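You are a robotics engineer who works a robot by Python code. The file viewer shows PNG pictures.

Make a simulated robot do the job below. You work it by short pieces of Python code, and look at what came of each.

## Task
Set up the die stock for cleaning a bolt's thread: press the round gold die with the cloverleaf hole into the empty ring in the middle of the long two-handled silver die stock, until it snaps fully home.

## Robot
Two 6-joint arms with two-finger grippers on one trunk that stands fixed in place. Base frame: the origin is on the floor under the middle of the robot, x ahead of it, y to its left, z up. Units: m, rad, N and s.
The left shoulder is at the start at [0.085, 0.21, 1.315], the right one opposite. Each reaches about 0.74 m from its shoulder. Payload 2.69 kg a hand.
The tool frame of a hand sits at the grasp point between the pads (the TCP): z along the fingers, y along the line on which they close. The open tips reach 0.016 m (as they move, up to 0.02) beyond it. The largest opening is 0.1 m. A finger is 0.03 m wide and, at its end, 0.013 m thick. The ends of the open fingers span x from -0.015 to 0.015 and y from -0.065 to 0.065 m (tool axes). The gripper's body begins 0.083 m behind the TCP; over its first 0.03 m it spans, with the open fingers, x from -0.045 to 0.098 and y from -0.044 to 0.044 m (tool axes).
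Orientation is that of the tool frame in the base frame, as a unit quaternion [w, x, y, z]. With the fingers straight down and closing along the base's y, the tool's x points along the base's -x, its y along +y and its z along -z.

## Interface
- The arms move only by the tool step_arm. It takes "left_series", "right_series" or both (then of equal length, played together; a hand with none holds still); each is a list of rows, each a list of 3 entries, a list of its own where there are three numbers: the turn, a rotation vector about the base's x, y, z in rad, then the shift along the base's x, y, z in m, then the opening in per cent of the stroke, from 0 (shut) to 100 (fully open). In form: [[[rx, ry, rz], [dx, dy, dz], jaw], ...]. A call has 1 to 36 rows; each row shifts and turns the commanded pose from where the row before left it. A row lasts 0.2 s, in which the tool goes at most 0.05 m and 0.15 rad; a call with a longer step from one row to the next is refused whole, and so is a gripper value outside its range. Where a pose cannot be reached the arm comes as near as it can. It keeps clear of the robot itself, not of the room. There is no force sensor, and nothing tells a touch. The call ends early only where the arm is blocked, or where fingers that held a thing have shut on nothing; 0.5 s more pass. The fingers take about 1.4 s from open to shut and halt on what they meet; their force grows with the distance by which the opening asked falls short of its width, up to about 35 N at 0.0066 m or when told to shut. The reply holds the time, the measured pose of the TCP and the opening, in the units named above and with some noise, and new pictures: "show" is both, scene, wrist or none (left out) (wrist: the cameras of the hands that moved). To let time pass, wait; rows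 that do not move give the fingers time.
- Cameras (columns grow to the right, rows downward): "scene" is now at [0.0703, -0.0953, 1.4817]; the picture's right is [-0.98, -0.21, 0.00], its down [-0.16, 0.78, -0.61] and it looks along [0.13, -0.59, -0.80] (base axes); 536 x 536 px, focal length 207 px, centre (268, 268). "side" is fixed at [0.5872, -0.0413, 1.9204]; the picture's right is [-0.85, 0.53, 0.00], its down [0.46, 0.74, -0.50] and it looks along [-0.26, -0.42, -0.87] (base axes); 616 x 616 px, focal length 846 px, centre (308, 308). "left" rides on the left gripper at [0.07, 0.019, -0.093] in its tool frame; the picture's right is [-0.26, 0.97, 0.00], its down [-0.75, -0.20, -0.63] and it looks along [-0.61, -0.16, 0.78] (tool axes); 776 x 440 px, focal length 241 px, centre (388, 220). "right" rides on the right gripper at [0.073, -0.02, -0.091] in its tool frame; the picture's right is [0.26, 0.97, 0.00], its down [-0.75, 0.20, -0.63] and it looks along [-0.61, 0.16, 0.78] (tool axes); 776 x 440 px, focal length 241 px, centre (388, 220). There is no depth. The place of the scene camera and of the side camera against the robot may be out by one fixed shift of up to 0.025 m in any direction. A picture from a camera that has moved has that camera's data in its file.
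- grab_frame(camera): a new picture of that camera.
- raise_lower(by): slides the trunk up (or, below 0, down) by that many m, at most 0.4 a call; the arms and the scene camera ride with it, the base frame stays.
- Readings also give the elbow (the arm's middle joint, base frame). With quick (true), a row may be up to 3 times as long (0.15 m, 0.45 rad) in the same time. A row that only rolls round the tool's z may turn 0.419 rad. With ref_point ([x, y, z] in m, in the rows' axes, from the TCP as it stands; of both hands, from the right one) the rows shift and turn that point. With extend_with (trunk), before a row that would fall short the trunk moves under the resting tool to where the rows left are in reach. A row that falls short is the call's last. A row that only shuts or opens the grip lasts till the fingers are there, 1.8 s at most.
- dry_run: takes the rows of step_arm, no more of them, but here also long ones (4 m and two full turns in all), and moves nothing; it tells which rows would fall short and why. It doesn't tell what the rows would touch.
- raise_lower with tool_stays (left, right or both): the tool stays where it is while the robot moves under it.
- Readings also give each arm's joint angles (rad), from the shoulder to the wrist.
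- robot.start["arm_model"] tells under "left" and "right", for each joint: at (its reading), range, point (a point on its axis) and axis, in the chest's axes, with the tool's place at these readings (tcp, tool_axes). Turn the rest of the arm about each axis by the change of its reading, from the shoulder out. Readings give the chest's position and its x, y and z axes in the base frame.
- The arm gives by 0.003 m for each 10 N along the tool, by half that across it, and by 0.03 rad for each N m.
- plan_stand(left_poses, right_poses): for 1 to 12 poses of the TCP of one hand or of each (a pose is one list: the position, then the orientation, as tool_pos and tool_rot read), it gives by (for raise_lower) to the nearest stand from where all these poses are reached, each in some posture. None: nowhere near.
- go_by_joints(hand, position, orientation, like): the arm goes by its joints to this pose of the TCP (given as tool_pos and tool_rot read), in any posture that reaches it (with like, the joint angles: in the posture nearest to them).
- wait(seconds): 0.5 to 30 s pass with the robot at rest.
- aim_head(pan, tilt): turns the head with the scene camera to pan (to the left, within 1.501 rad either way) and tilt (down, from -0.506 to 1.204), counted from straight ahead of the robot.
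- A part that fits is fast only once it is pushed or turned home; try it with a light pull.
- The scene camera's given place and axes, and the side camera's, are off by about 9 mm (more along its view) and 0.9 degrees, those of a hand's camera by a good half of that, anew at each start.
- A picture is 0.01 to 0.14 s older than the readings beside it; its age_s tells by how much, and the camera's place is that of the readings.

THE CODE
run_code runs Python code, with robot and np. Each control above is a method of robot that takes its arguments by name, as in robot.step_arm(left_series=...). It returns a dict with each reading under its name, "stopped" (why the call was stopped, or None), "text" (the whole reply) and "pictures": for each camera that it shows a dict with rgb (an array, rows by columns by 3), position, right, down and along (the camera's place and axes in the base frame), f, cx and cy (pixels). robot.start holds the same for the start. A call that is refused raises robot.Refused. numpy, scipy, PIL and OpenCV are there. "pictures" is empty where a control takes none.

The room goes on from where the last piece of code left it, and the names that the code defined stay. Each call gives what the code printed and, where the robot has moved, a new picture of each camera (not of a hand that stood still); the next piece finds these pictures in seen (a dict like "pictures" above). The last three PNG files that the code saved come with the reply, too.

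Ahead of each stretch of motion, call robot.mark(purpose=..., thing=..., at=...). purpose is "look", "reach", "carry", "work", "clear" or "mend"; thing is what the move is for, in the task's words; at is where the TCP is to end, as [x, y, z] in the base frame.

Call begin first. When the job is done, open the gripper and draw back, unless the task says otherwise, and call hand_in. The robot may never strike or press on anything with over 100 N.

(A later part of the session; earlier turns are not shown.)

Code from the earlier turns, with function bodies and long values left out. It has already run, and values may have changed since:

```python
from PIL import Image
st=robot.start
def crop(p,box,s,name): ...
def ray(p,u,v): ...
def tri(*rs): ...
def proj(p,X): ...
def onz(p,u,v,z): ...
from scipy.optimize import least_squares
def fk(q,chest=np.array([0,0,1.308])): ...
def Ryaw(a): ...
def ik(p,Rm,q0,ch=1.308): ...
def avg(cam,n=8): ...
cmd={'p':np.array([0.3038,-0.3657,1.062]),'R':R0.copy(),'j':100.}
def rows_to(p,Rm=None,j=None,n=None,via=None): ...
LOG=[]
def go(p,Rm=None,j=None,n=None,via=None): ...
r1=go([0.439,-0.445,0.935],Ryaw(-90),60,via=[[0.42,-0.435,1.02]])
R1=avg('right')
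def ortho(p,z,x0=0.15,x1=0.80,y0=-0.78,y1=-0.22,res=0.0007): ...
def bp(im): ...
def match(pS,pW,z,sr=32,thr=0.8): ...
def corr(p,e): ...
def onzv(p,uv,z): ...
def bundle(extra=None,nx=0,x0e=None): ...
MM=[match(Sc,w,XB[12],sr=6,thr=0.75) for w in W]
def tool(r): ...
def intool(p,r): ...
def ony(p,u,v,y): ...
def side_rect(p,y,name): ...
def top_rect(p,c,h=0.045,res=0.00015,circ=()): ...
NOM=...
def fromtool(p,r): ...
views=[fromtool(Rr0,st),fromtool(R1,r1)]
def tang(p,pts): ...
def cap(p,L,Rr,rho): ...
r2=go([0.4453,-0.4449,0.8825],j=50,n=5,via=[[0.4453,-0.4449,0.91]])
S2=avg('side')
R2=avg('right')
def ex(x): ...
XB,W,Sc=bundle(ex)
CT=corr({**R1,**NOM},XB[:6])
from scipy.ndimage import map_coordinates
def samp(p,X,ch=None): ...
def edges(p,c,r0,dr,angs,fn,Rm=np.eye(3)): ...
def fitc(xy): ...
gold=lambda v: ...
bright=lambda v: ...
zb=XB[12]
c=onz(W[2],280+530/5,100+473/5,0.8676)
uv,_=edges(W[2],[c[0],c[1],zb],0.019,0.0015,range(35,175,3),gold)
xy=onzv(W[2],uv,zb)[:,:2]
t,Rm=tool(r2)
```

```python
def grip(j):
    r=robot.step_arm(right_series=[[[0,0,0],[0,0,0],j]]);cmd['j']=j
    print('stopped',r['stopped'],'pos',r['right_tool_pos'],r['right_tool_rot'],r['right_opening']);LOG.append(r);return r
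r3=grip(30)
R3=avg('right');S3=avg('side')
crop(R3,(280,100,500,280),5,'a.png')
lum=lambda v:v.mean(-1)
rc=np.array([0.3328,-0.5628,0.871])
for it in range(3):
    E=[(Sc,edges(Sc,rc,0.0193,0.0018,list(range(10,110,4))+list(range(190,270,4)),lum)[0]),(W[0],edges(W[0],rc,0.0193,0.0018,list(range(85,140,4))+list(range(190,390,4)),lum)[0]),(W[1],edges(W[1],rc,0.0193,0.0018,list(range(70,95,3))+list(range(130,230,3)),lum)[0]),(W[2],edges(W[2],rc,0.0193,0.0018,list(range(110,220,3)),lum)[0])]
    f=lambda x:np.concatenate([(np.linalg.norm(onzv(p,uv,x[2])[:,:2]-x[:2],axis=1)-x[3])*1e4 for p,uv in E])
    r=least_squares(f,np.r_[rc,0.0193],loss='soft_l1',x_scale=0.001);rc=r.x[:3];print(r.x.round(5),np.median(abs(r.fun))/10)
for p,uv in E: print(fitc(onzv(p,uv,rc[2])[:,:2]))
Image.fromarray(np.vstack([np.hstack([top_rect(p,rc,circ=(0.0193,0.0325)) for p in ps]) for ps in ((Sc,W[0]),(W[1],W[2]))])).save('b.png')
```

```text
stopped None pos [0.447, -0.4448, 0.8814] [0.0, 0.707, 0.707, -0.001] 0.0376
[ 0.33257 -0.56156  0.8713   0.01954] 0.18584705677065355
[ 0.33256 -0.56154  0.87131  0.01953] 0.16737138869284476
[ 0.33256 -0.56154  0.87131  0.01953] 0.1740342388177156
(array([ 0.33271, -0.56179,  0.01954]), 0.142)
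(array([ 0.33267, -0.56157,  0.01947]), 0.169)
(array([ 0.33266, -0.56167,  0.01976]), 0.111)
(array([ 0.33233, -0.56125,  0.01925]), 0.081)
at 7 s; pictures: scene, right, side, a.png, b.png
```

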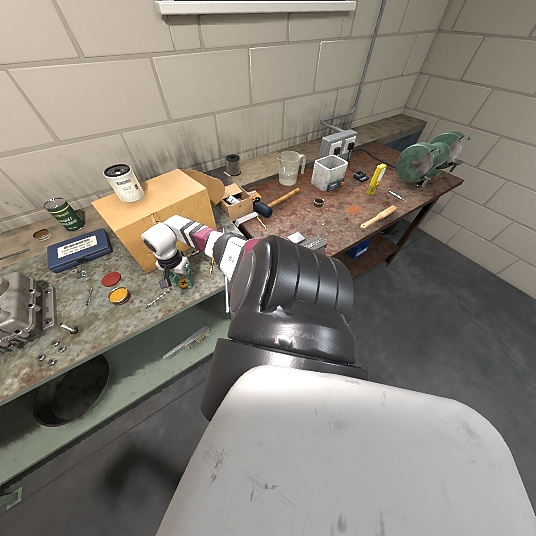

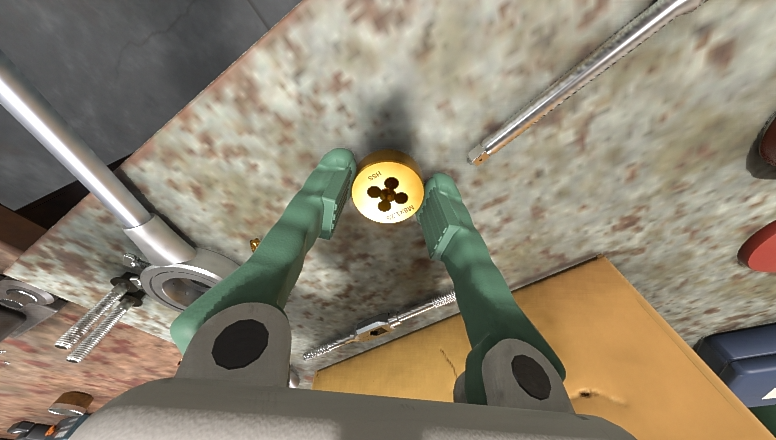

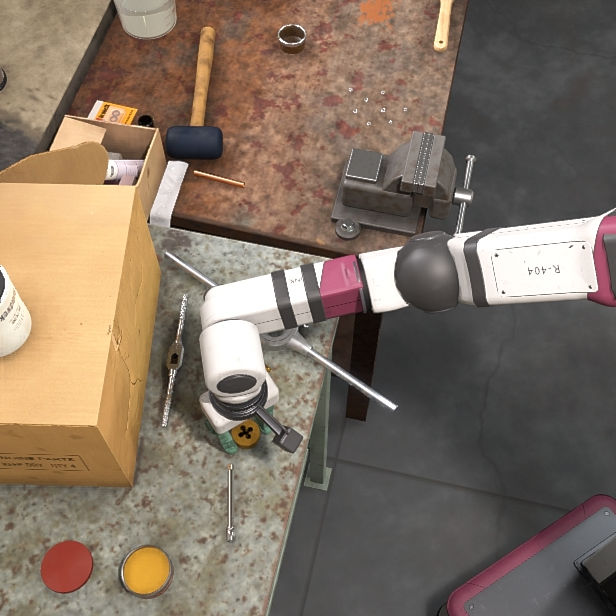

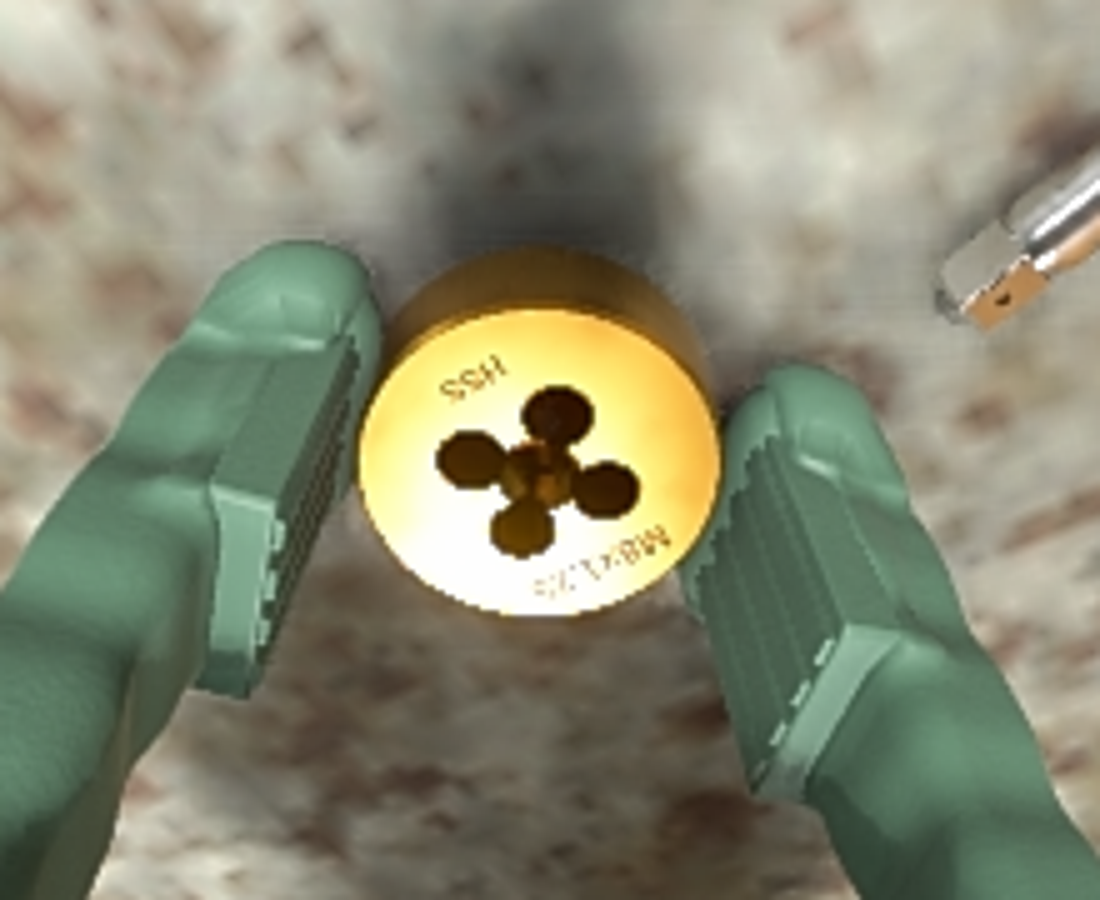

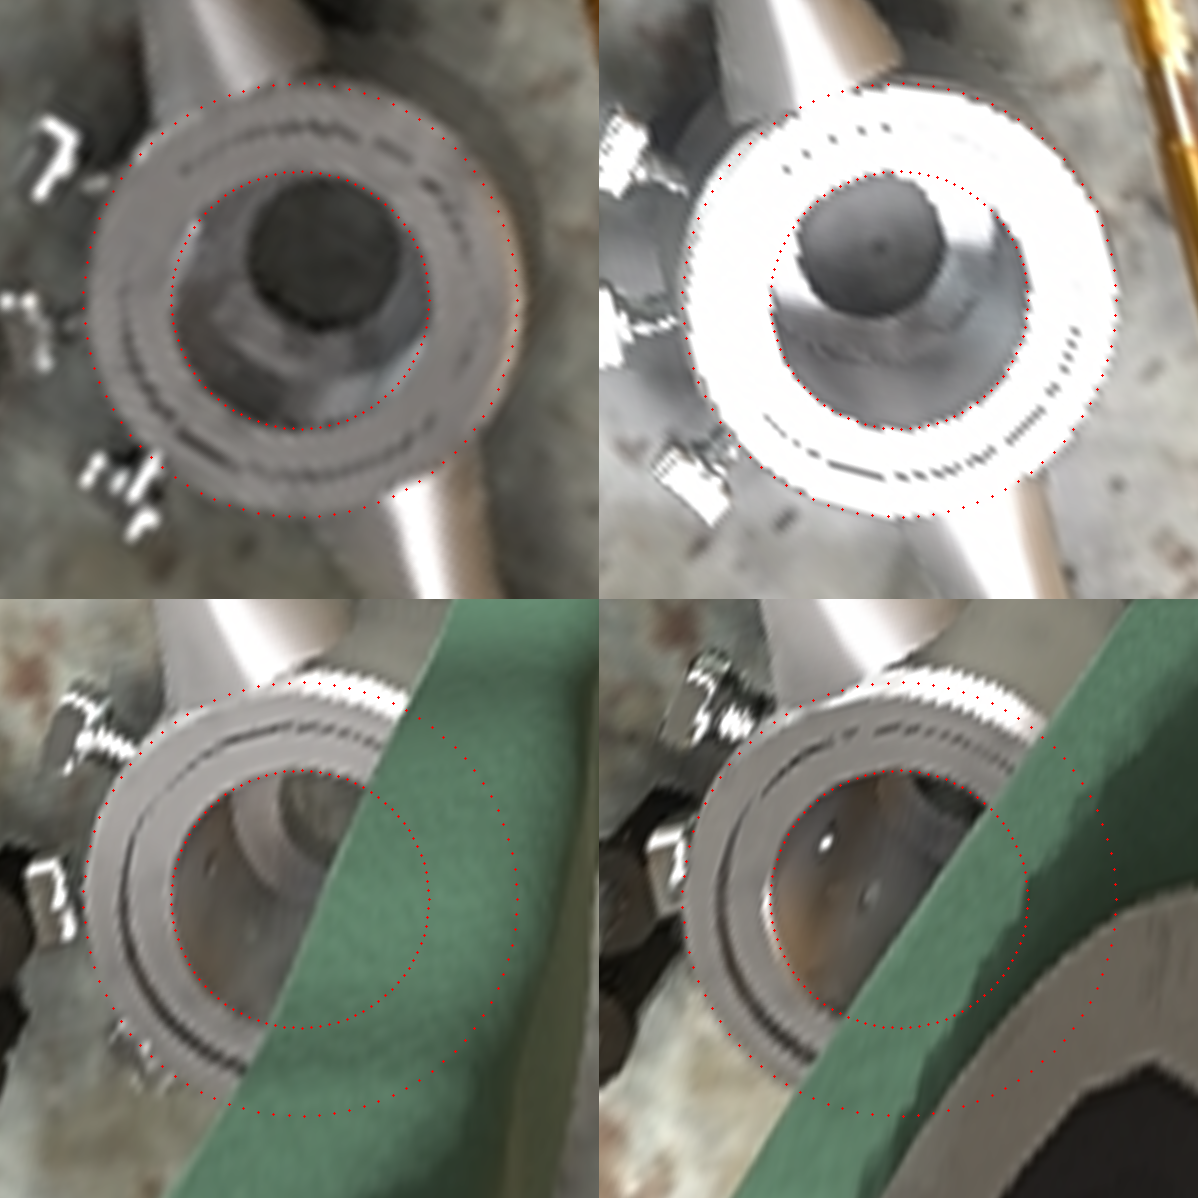

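```python
tgt=[0.3322,-0.5615,0.905]
via=[[0.4453,-0.4449,0.95],[0.3322,-0.5615,0.96]]
rows,_=rows_to(tgt,n=12,via=via);d=robot.dry_run(right_series=rows+[[[0,0,0],[0,0,-0.04],30]]);print(d['text'])
if 'every row' in d['text']:
    robot.mark(purpose='carry',thing='round gold die',at=[0.3326,-0.5615,0.896])
    r4=go(tgt,n=12,via=via)
    R4=avg('right');S4=avg('side')
    crop(R4,(280,100,500,280),5,'a.png');crop(S4,(225,275,325,365),9,'b.png')
```

```text
every row is in reach
stopped None cmd [ 0.3322 -0.5615  0.905 ] pos [0.3328, -0.5609, 0.9044] [0.0, 0.707, 0.707, -0.001] 0.0376 [0.124, 1.065, 0.0, 0.86, -2.04, 1.346, -2.157] [0.0001, -0.0004, 1.308]
at 9 s; pictures: scene, right, side, a.png, b.png
```

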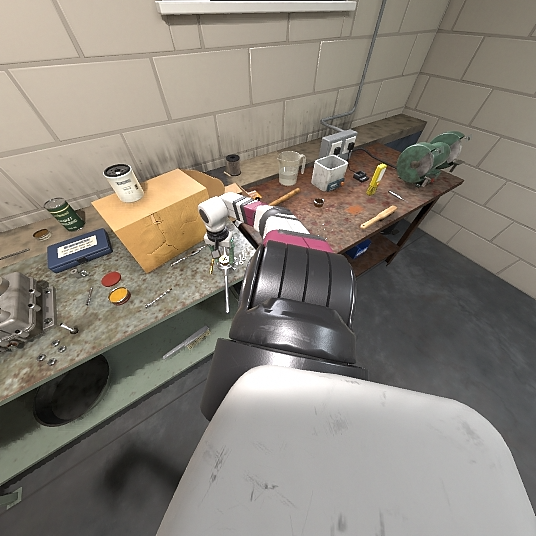

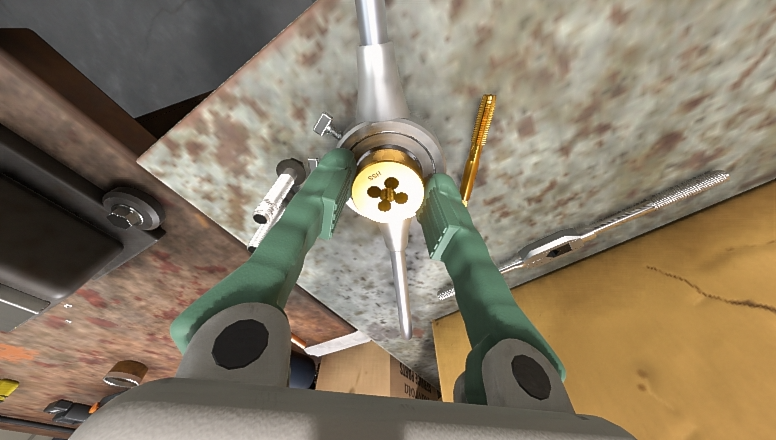

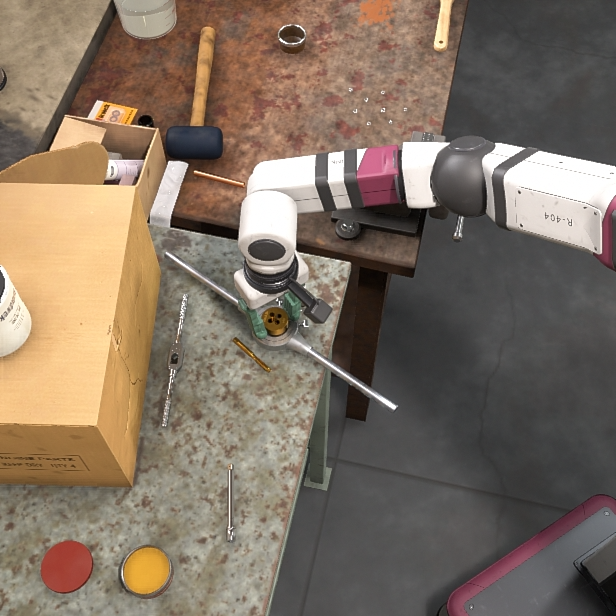

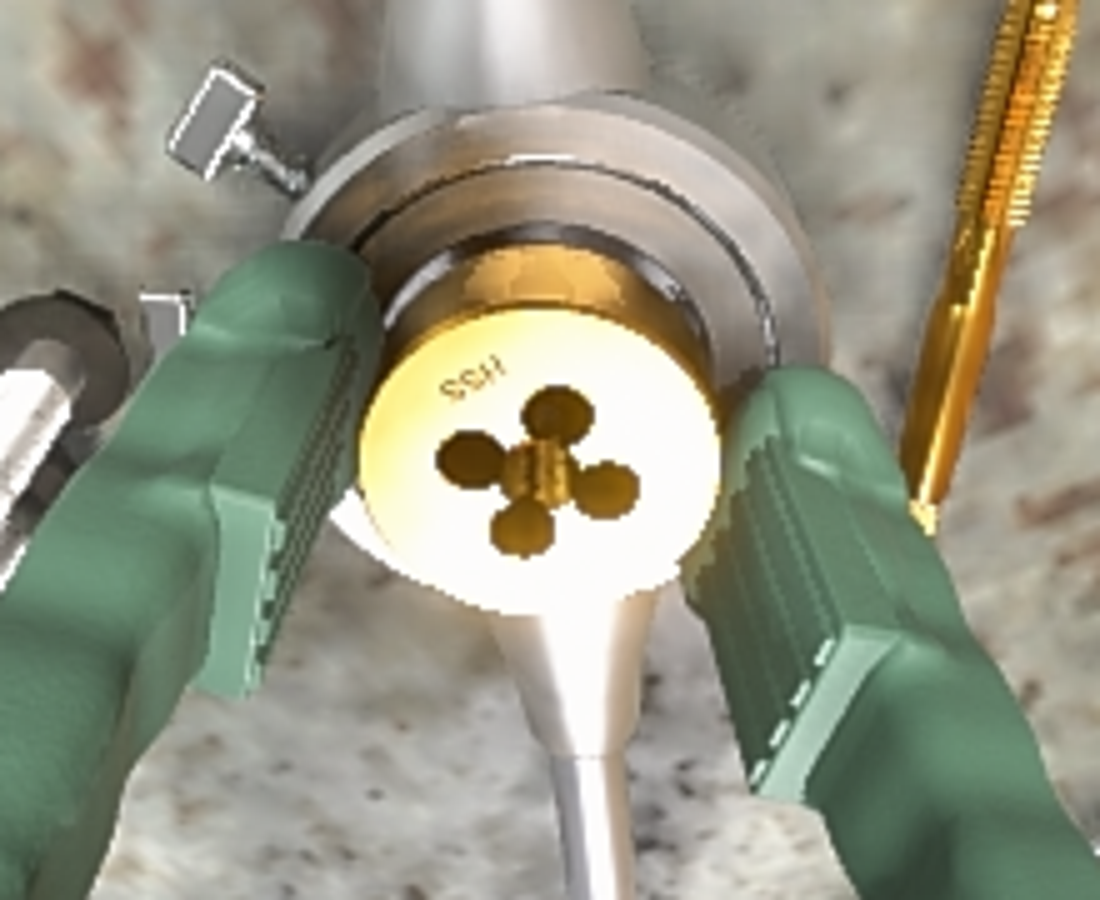

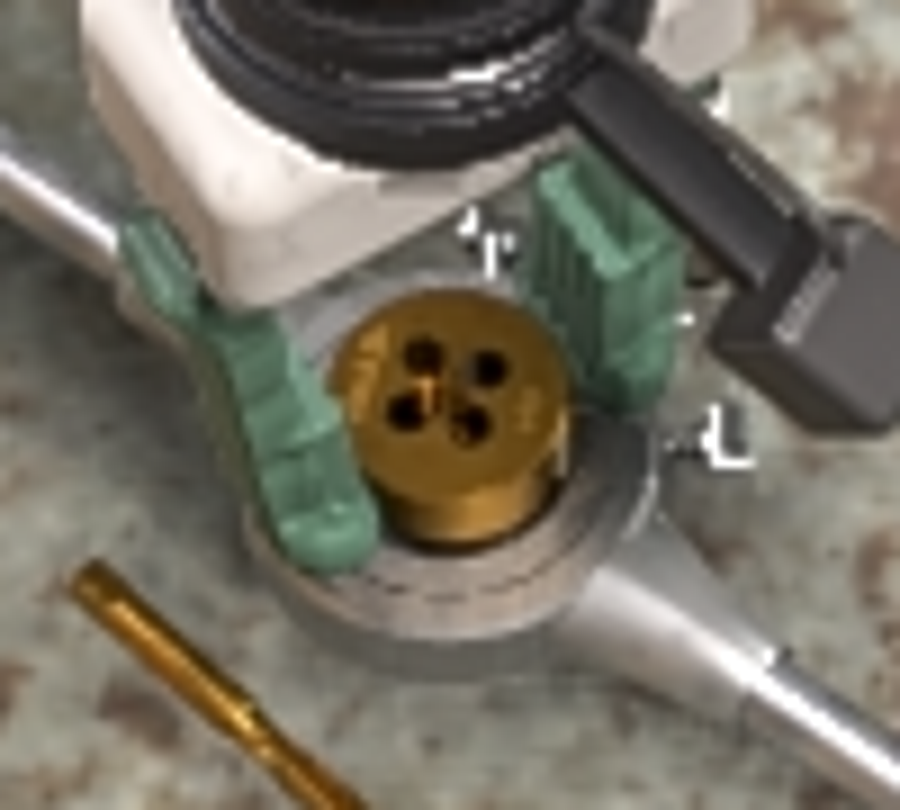

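```python
def locate(p,r):
    w0=corr(fromtool(p,r),XB[:6]);M=match(Sc,w0,XB[12],sr=8,thr=0.8);X=onzv(Sc,M[:,:2],XB[12])
    s=least_squares(lambda e:(proj(corr(w0,e),X)-M[:,2:]).ravel()/0.3,np.zeros(6),loss='cauchy',x_scale=0.001)
    w=corr(w0,s.x);print('locate',len(M),s.x.round(4),(np.median(abs(s.fun))*0.3).round(2));return w
def holes(p,c):
    out=[]
    for a in (0,90,180,270):
        h=np.array(c)+0.0072*np.array([np.cos(np.radians(a)),np.sin(np.radians(a)),0])
        for it in range(2):
            uv,_=edges(p,h,0.0035,0.0013,range(a-120,a+121,10),lambda v:v[...,0])
            xy=onzv(p,uv,c[2])[:,:2]
            h[:2]=least_squares(lambda x:(np.linalg.norm(xy-x[:2],axis=1)-x[2])*1e4,np.r_[h[:2],0.0035],loss='soft_l1').x[:2]
        out.append(h)
    return np.array(out)
W3=locate(R3,r3);W4=locate(R4,r4)
h3=holes(W3,[0.4469,-0.445,0.8676]);print(h3.round(4),h3.mean(0))
def camM(p): return np.array([p['right'],p['down'],p['along']]).T
dcam=camM(W3).T@(h3.mean(0)-W3['position']);ncam=camM(W3).T@np.array([0,0,1.])
d4=W4['position']+camM(W4)@dcam;print('die top now',d4,'normal',camM(W4)@ncam)
h4=holes(W4,d4);print(h4.round(4),h4.mean(0))
S4c={**Sc,'rgb':S4['rgb'],'rgbf':S4['rgbf']}
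print('side',holes(S4c,d4).mean(0),'side ref',holes(Sc,[0.4459,-0.445,0.8676]).mean(0),holes(W[2],[0.4459,-0.445,0.8676]).mean(0))
uv,g=edges(W4,rc,0.0195,0.001,range(40,150,3),lum);xy=onzv(W4,uv,rc[2])[:,:2];print('bore',fitc(xy),np.linalg.norm(xy-rc[:2],axis=1).round(4))
Image.fromarray(np.hstack([top_rect(p,rc,res=0.0001,h=0.04,circ=(0.0195,0.026,0.0325)) for p in (S4c,W4)])).save('b.png')
```

```text
locate 438 [-0.0001  0.0005 -0.0002 -0.0002  0.0006 -0.0009] 0.07
locate 217 [-0.0004 -0.0001  0.0006  0.0001 -0.0014 -0.0012] 0.08
[[ 0.454  -0.4451  0.8676]
 [ 0.4469 -0.4379  0.8676]
 [ 0.4397 -0.4451  0.8676]
 [ 0.4469 -0.4523  0.8676]] [ 0.44686477 -0.44511042  0.8676    ]
die top now [ 0.33231812 -0.56142907  0.88968808] normal [8.48356907e-05 7.88569082e-04 9.99999685e-01]
[[ 0.3394 -0.5614  0.8897]
 [ 0.3323 -0.5542  0.8897]
 [ 0.3251 -0.5614  0.8897]
 [ 0.3324 -0.5686  0.8897]] [ 0.33231876 -0.56141382  0.88968808]
side [ 0.3322501  -0.56144707  0.88968808] side ref [ 0.44587766 -0.44490729  0.8676    ] [ 0.44591224 -0.44497626  0.8676    ]
bore (array([ 0.3326 , -0.56136,  0.01975]), 0.14) [0.02   0.0199 0.0199 0.0199 0.019  0.0191 0.019  0.0201 0.0201 0.0201
 0.0199 0.0199 0.0199 0.0199 0.02   0.0198 0.0199 0.0201 0.02   0.0198
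 0.0201 0.0202 0.0201 0.0201 0.0198 0.0198 0.0196 0.0197 0.0196 0.0199
 0.0198 0.0199 0.0187 0.0203 0.0203 0.0204 0.0189]
at 9 s; pictures: b.png
```

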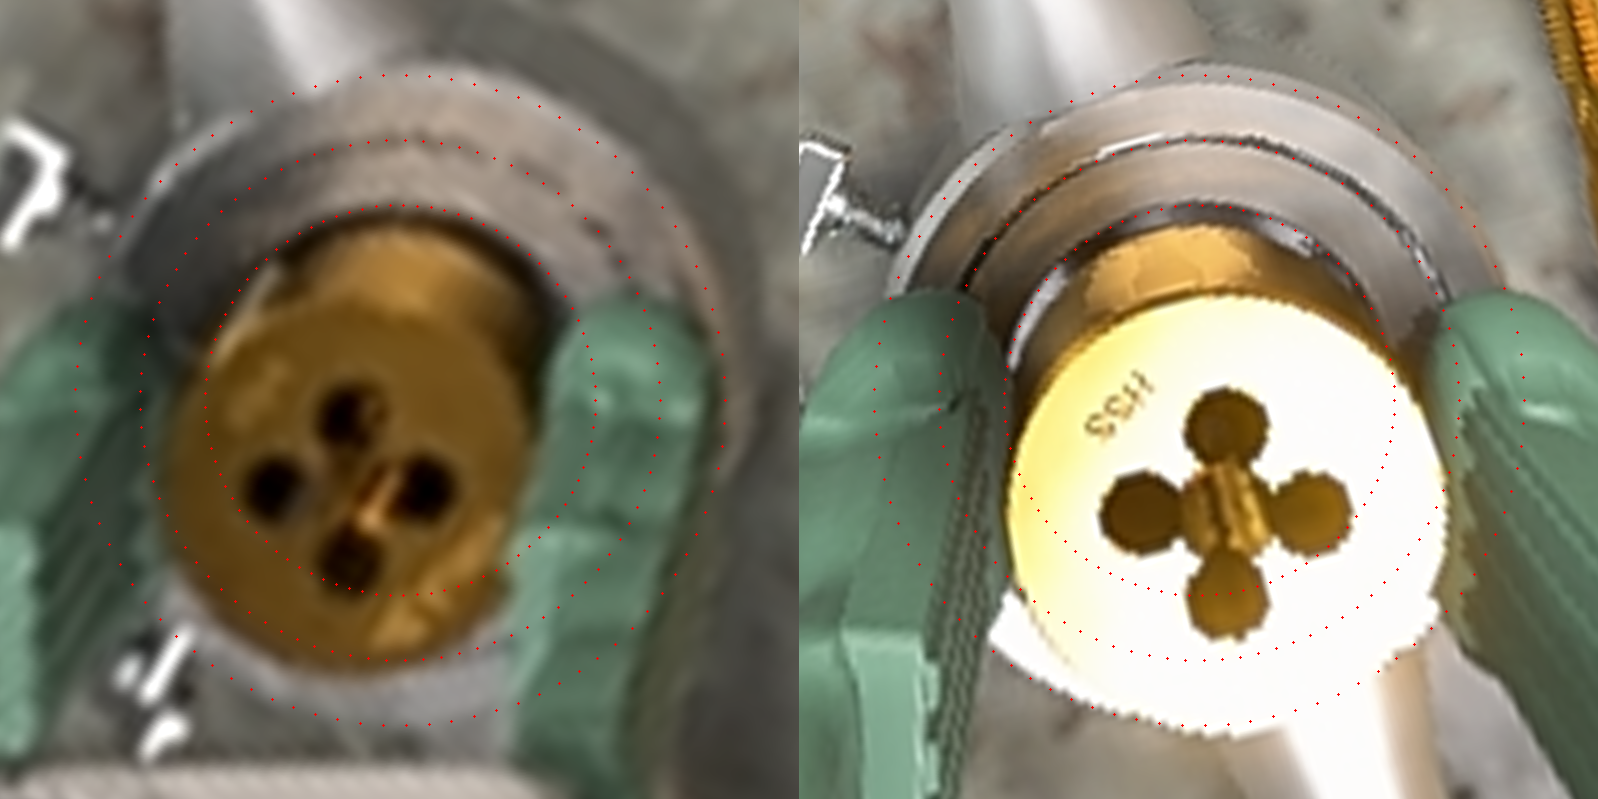

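```python
r5=go(cmd['p']+[0.0003,0,-0.0078],n=4)
def check(r,zg):
    Rn=avg('right');Sn=avg('side');w=locate(Rn,r);s={**Sc,'rgb':Sn['rgb'],'rgbf':Sn['rgbf']}
    d=w['position']+camM(w)@dcam;print('die top if rigid in hand',d.round(5))
    c=d if zg is None else np.array([rc[0],rc[1],zg])
    hw=holes(w,c);hs=holes(s,c);print('wrist',hw.mean(0).round(5),(hw[0]-hw[2]).round(5),(hw[1]-hw[3]).round(5),'side',hs.mean(0).round(5))
    crop(Rn,(280,100,500,280),5,'a.png');crop(Sn,(225,275,325,365),9,'b.png')
    Image.fromarray(np.hstack([top_rect(p,rc,res=0.0001,h=0.04,circ=(0.0195,0.026,0.0325)) for p in (s,w)])).save('c.png')
    return w,s
W5,S5=check(r5,None)
```

```text
stopped None cmd [ 0.3325 -0.5615  0.8972] pos [0.3321, -0.5615, 0.8996] [-0.001, 0.707, 0.707, -0.001] 0.0376 [0.136, 1.052, 0.0, 0.834, -2.051, 1.337, -2.175] [-0.0008, 0.0007, 1.3093]
locate 216 [-0.0001  0.     -0.      0.0001 -0.003  -0.0002] 0.08
die top if rigid in hand [ 0.33207 -0.56178  0.88563]
wrist [ 0.33206 -0.56178  0.88563] [ 1.43e-02 -7.00e-05  0.00e+00] [-4.000e-05  1.439e-02  0.000e+00] side [ 0.33193 -0.56176  0.88563]
at 10 s; pictures: scene, right, side, a.png, b.png, c.png
```

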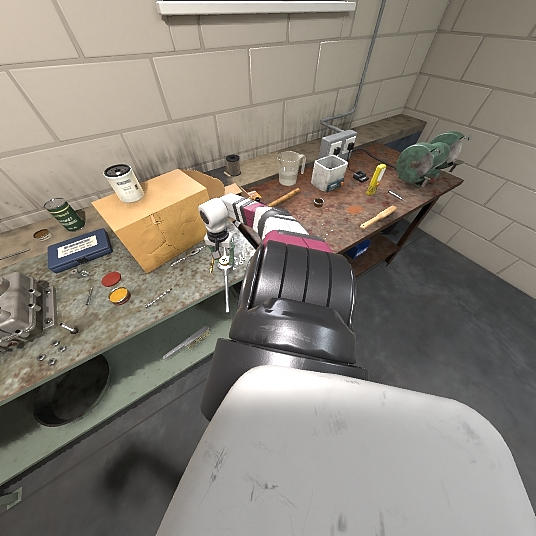

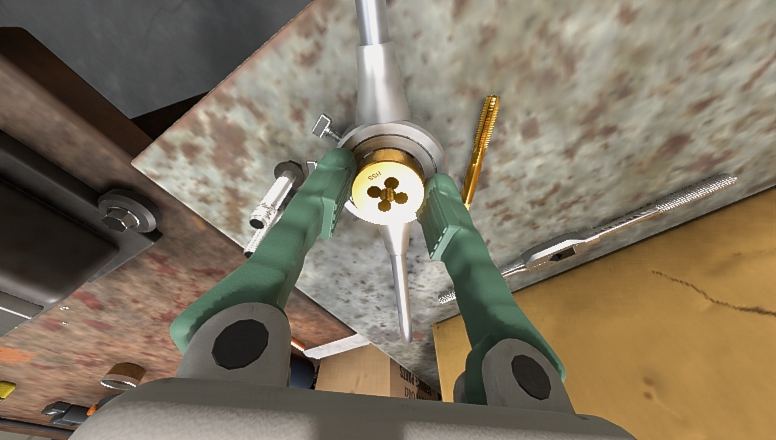

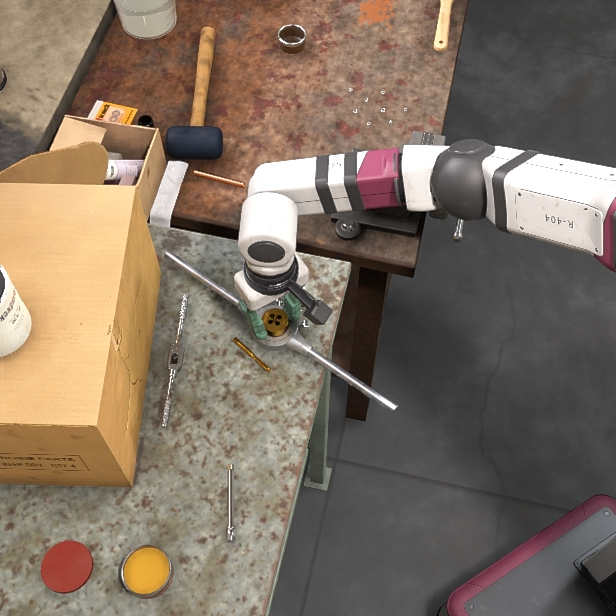

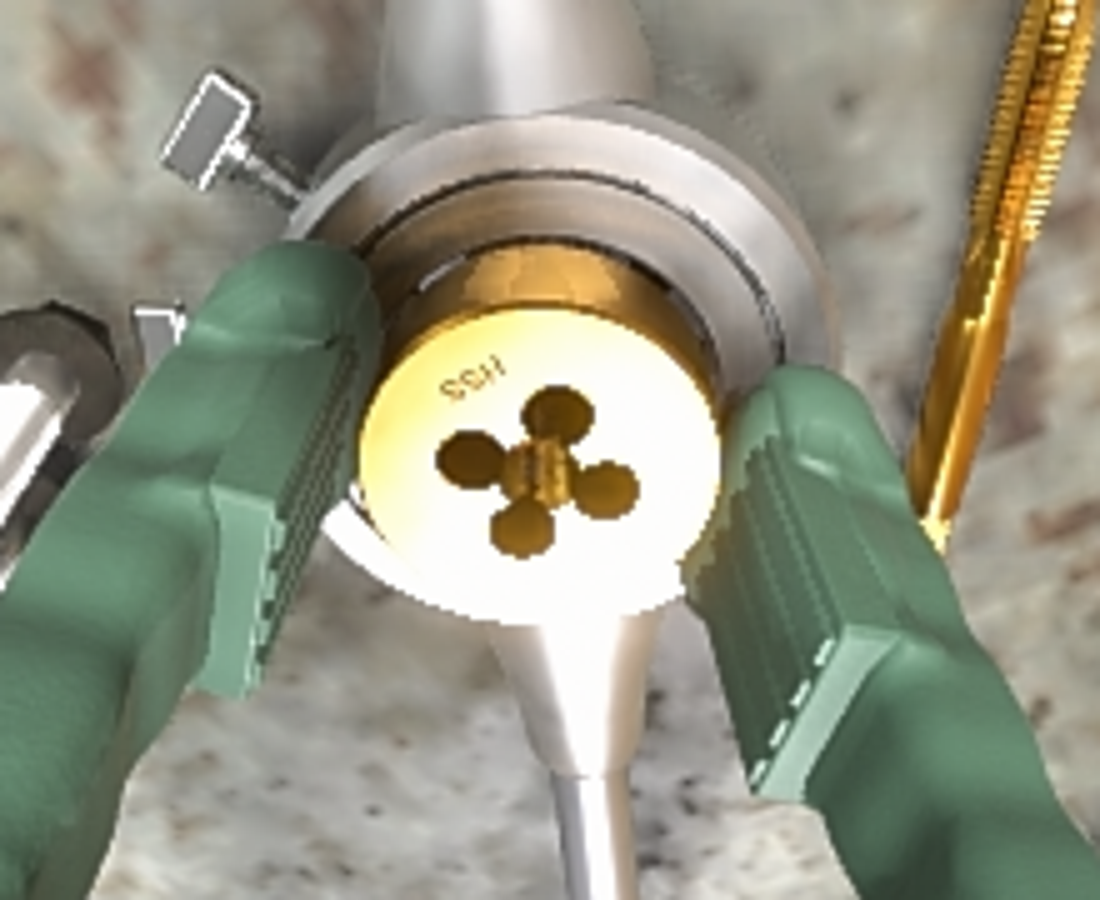

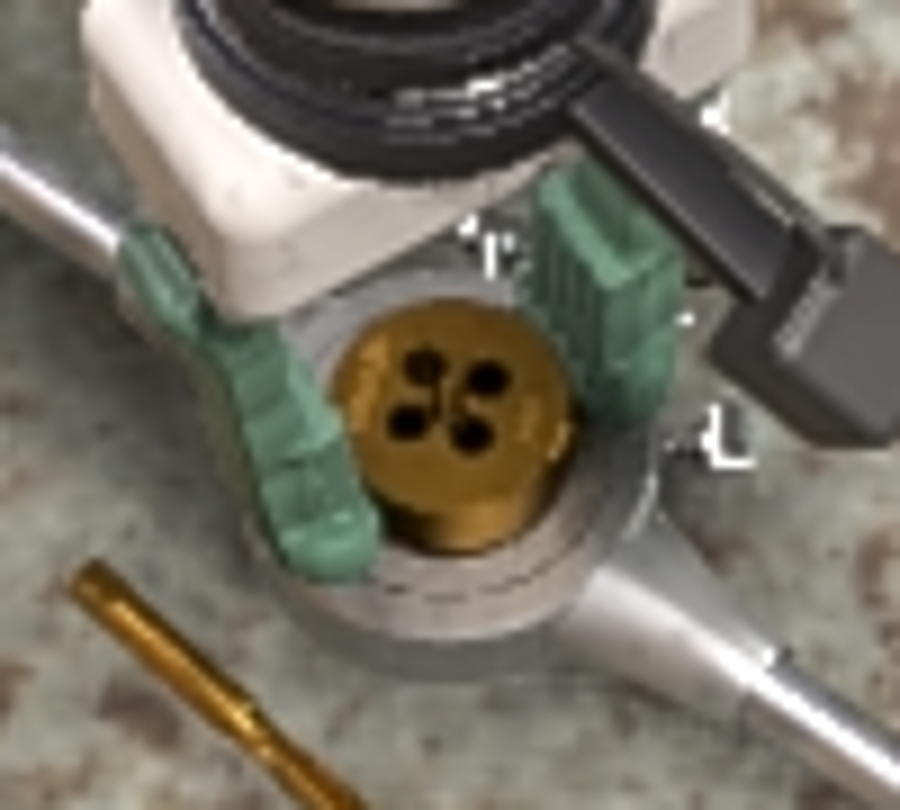

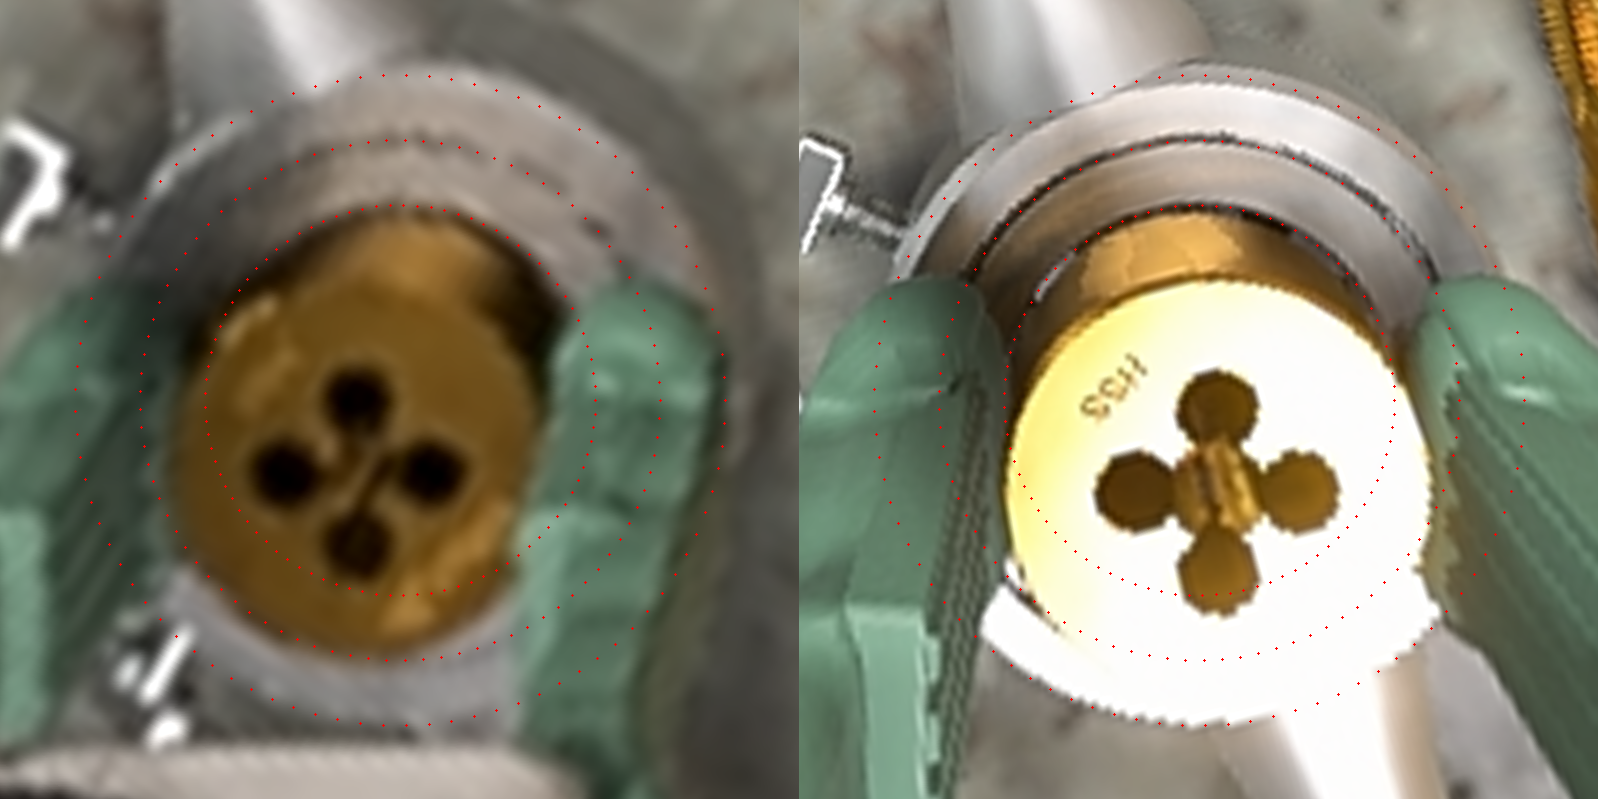

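```python
def groove(p,c,angs,r0=0.0262,dr=0.0012):
    rr=np.linspace(r0-dr,r0+dr,61);a=np.radians(np.array(angs,float))
    D=np.stack([np.cos(a),np.sin(a),0*a],-1);X=np.array(c)+D[:,None,:]*rr[None,:,None]
    L=samp(p,X).mean(-1);k=L.argmin(1);con=np.minimum(L[:,0],L[:,-1])-L.min(1)
    return proj(p,X[np.arange(len(a)),k])[con>12]
G=[(Sc,groove(Sc,rc,range(0,360,2),dr=0.002)),(W[0],groove(W[0],rc,range(0,360,2))),(W[1],groove(W[1],rc,range(65,245,2))),(W[2],groove(W[2],rc,range(55,235,2))),(W4,groove(W4,rc,range(27,152,1))),(W5,groove(W5,rc,range(30,150,1)))]
for p,uv in G: print(len(uv),fitc(onzv(p,uv,rc[2])[:,:2]))
f=lambda x:np.concatenate([(np.linalg.norm(onzv(p,uv,x[2])[:,:2]-x[:2],axis=1)-x[3])*1e4 for p,uv in G])
r=least_squares(f,np.r_[rc,0.026],loss='soft_l1',x_scale=0.001);print(r.x.round(5),np.median(abs(r.fun))/10)
for r in LOG: print(r['chest position'],r['chest axes'])
```

```text
120 (array([ 0.33243, -0.56186,  0.02628]), 0.127)
65 (array([ 0.33276, -0.56178,  0.02633]), 0.111)
81 (array([ 0.33221, -0.56195,  0.02623]), 0.091)
53 (array([ 0.33223, -0.56229,  0.02647]), 0.112)
122 (array([ 0.33287, -0.56235,  0.02682]), 0.085)
120 (array([ 0.33274, -0.56207,  0.02659]), 0.091)
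[ 0.33262 -0.5616   0.87172  0.02628] 0.11023215249088976
[-0.0002, -0.0002, 1.308] [[1.0, 0.0, -0.0001], [0.0, 1.0, 0.0002], [0.0001, -0.0002, 1.0]]
[-0.0002, -0.0002, 1.308] [[1.0, 0.0, 0.0], [0.0, 1.0, 0.0001], [0.0, -0.0001, 1.0]]
[-0.0002, -0.0002, 1.308] [[1.0, -0.0001, -0.0001], [0.0001, 1.0, 0.0001], [0.0001, -0.0001, 1.0]]
[0.0001, -0.0004, 1.308] [[1.0, 0.0001, -0.0003], [-0.0001, 1.0, 0.0003], [0.0003, -0.0003, 1.0]]
[-0.0008, 0.0007, 1.3093] [[1.0, -0.0001, 0.0004], [0.0001, 1.0, -0.0006], [-0.0004, 0.0006, 1.0]]
at 10 s; pictures: none, as the robot has not moved
```

```python
rc=np.array([0.33265,-0.5616,0.8717])
robot.mark(purpose='mend',thing='round gold die',at=[0.3329,-0.5615,0.9002])
r6=go([0.3329,-0.5615,0.9004],n=2)
W6,S6=check(r6,None)
```

```text
stopped None cmd [ 0.3329 -0.5615  0.9004] pos [0.3326, -0.5616, 0.8998] [-0.001, 0.707, 0.707, 0.0] 0.0376 [0.131, 1.056, 0.0, 0.845, -2.047, 1.339, -2.168] [-0.0, -0.0011, 1.3093]
locate 216 [ 0.0001 -0.      0.0001 -0.0001 -0.0034 -0.0003] 0.08
die top if rigid in hand [ 0.33257 -0.5619   0.88574]
wrist [ 0.33256 -0.56189  0.88574] [ 1.43e-02 -9.00e-05  0.00e+00] [-1.000e-05  1.438e-02  0.000e+00] side [ 0.33237 -0.56191  0.88574]
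at 11 s; pictures: scene, side, a.png, b.png, c.png
```

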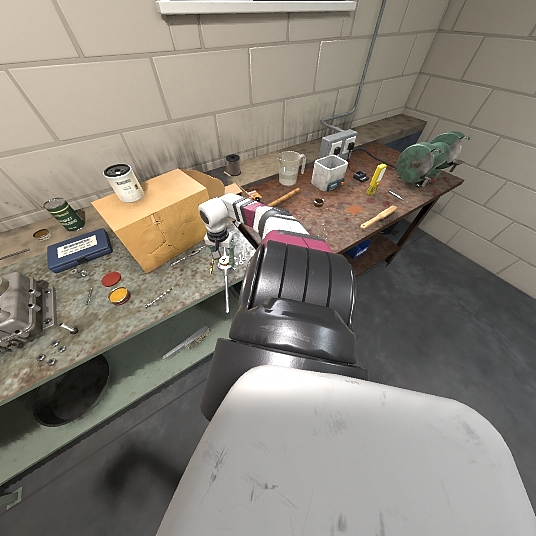

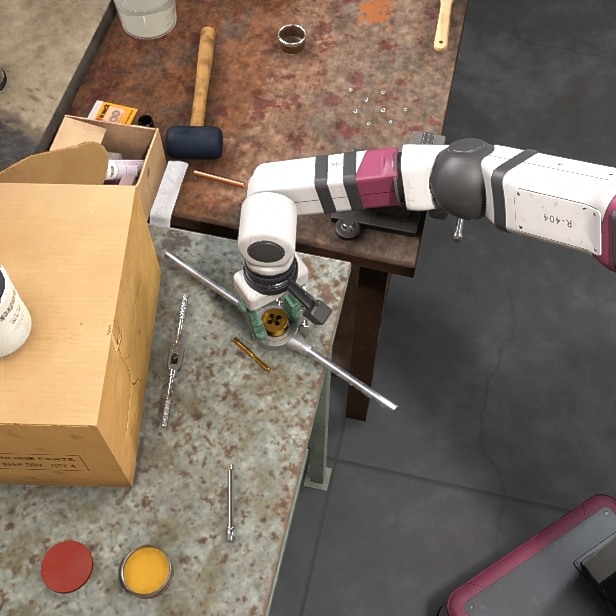

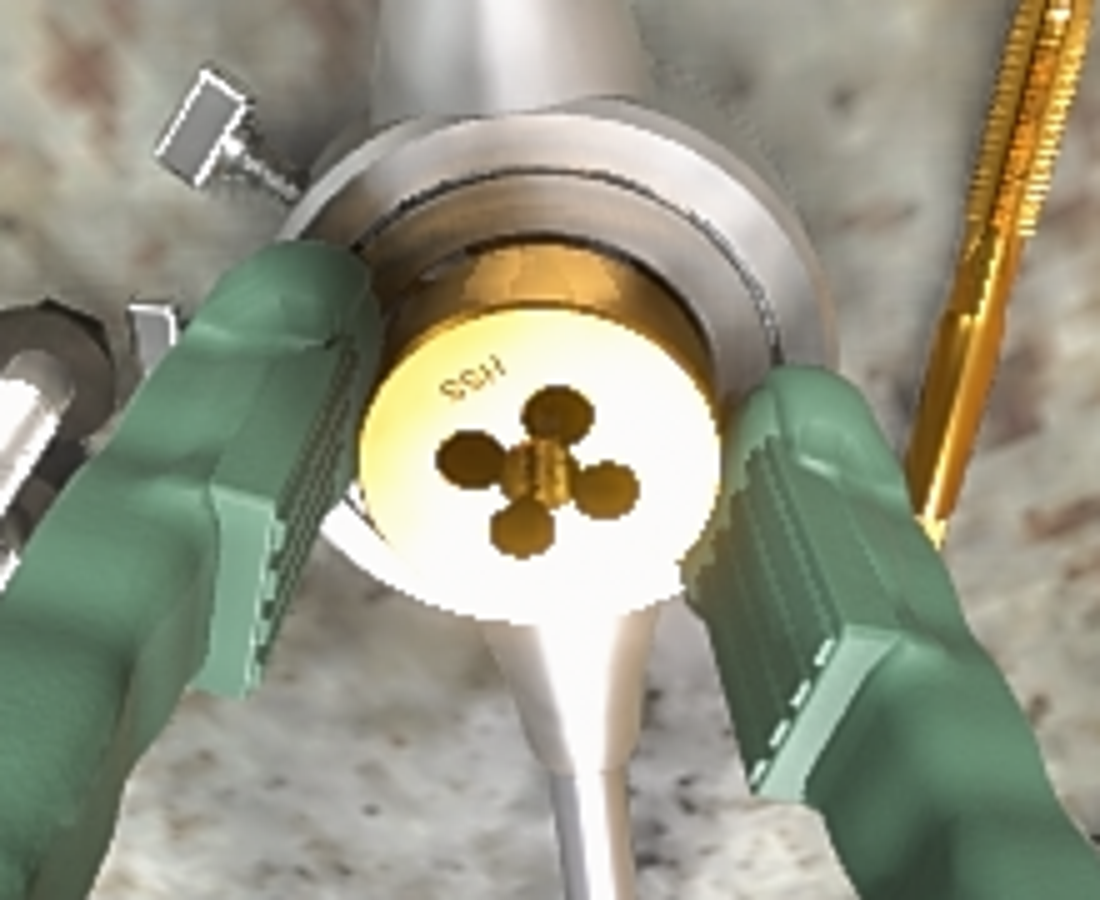

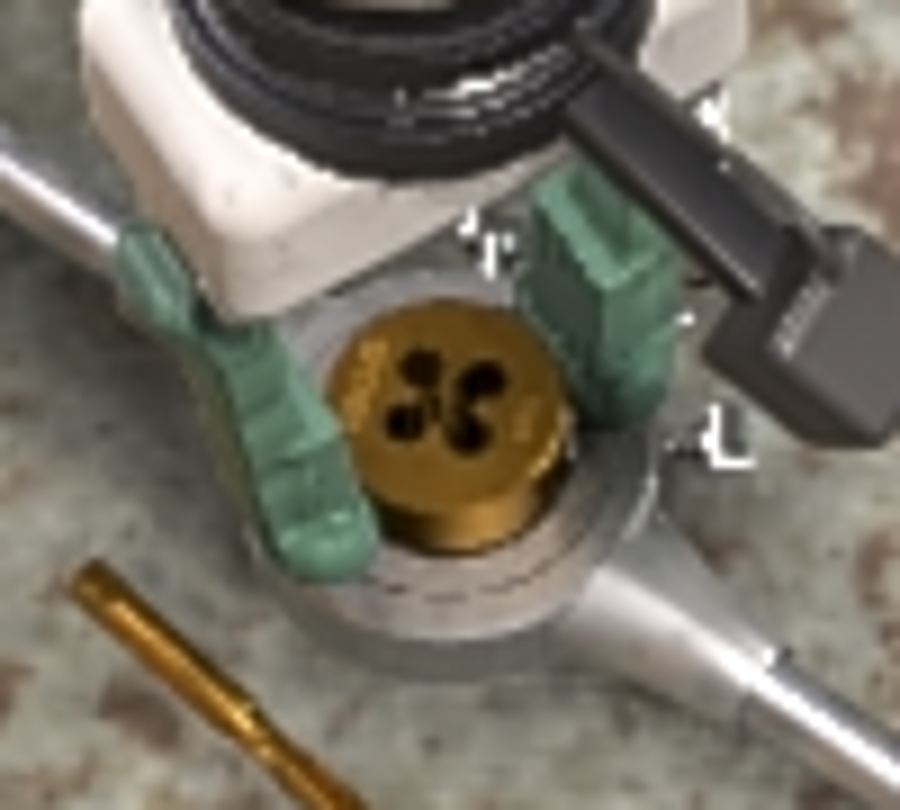

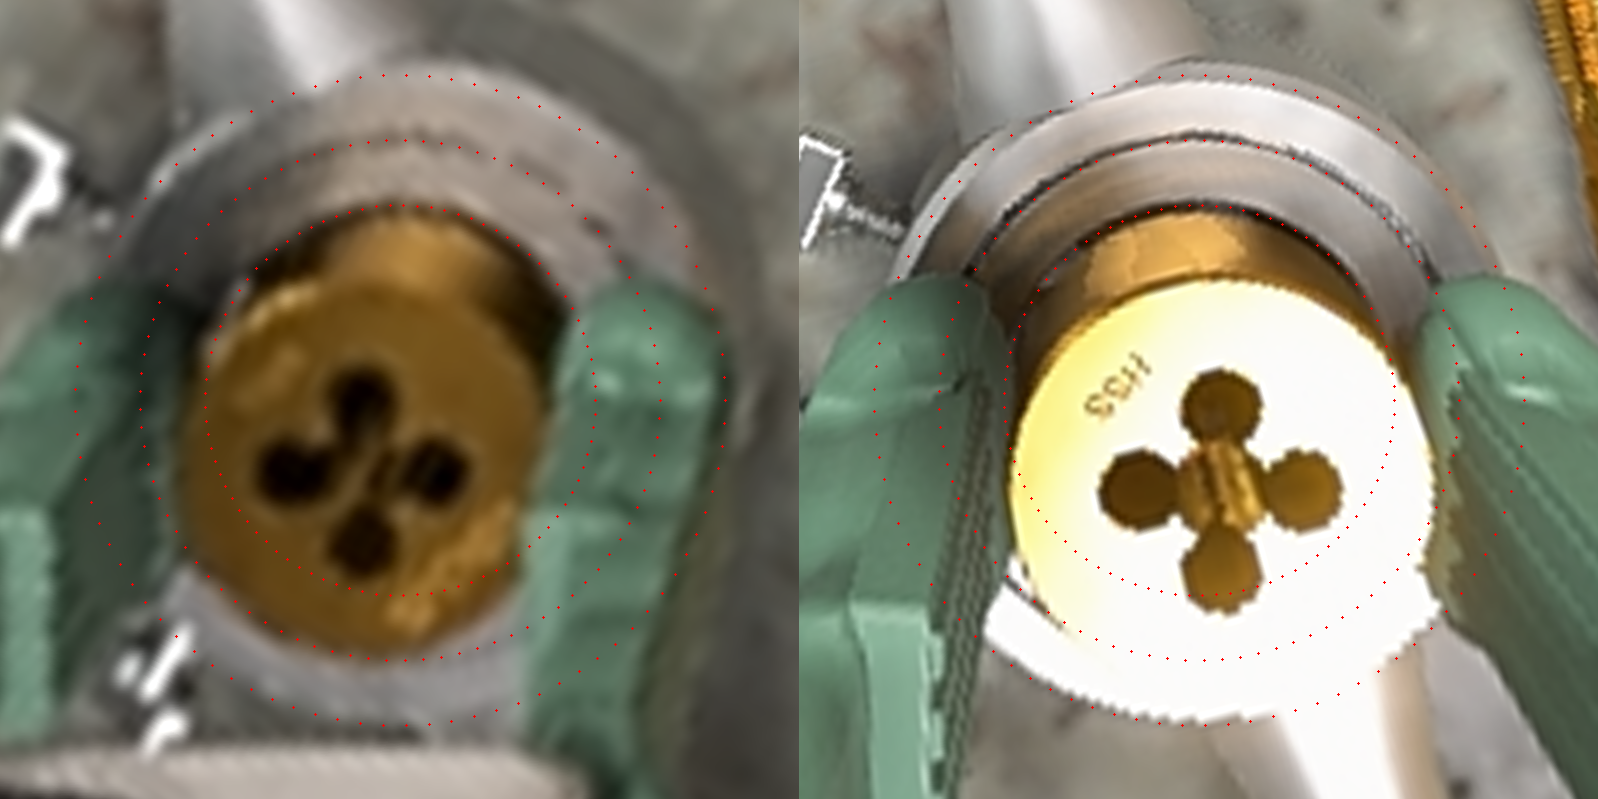

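```python
robot.mark(purpose='work',thing='round gold die into the ring of the die stock',at=[0.333,-0.5611,0.897])
r7=go([0.3331,-0.5610,0.897],n=5,via=[[0.3331,-0.5610,0.9006],[0.3331,-0.5610,0.9000]])
W7,S7=check(r7,None)
```

```text
stopped None cmd [ 0.3331 -0.561   0.897 ] pos [0.3334, -0.5614, 0.8993] [0.001, 0.708, 0.706, 0.001] 0.0376 [0.138, 1.051, 0.0, 0.829, -2.051, 1.333, -2.176] [-0.001, 0.0006, 1.3085]
locate 215 [-0.0002  0.0003 -0.      0.0001 -0.0008  0.0002] 0.08
die top if rigid in hand [ 0.33344 -0.56194  0.88554]
wrist [ 0.33344 -0.56195  0.88554] [ 0.0143  -0.00012  0.     ] [-6.000e-05  1.444e-02  0.000e+00] side [ 0.33338 -0.56195  0.88554]
at 12 s; pictures: scene, side, a.png, b.png, c.png
```

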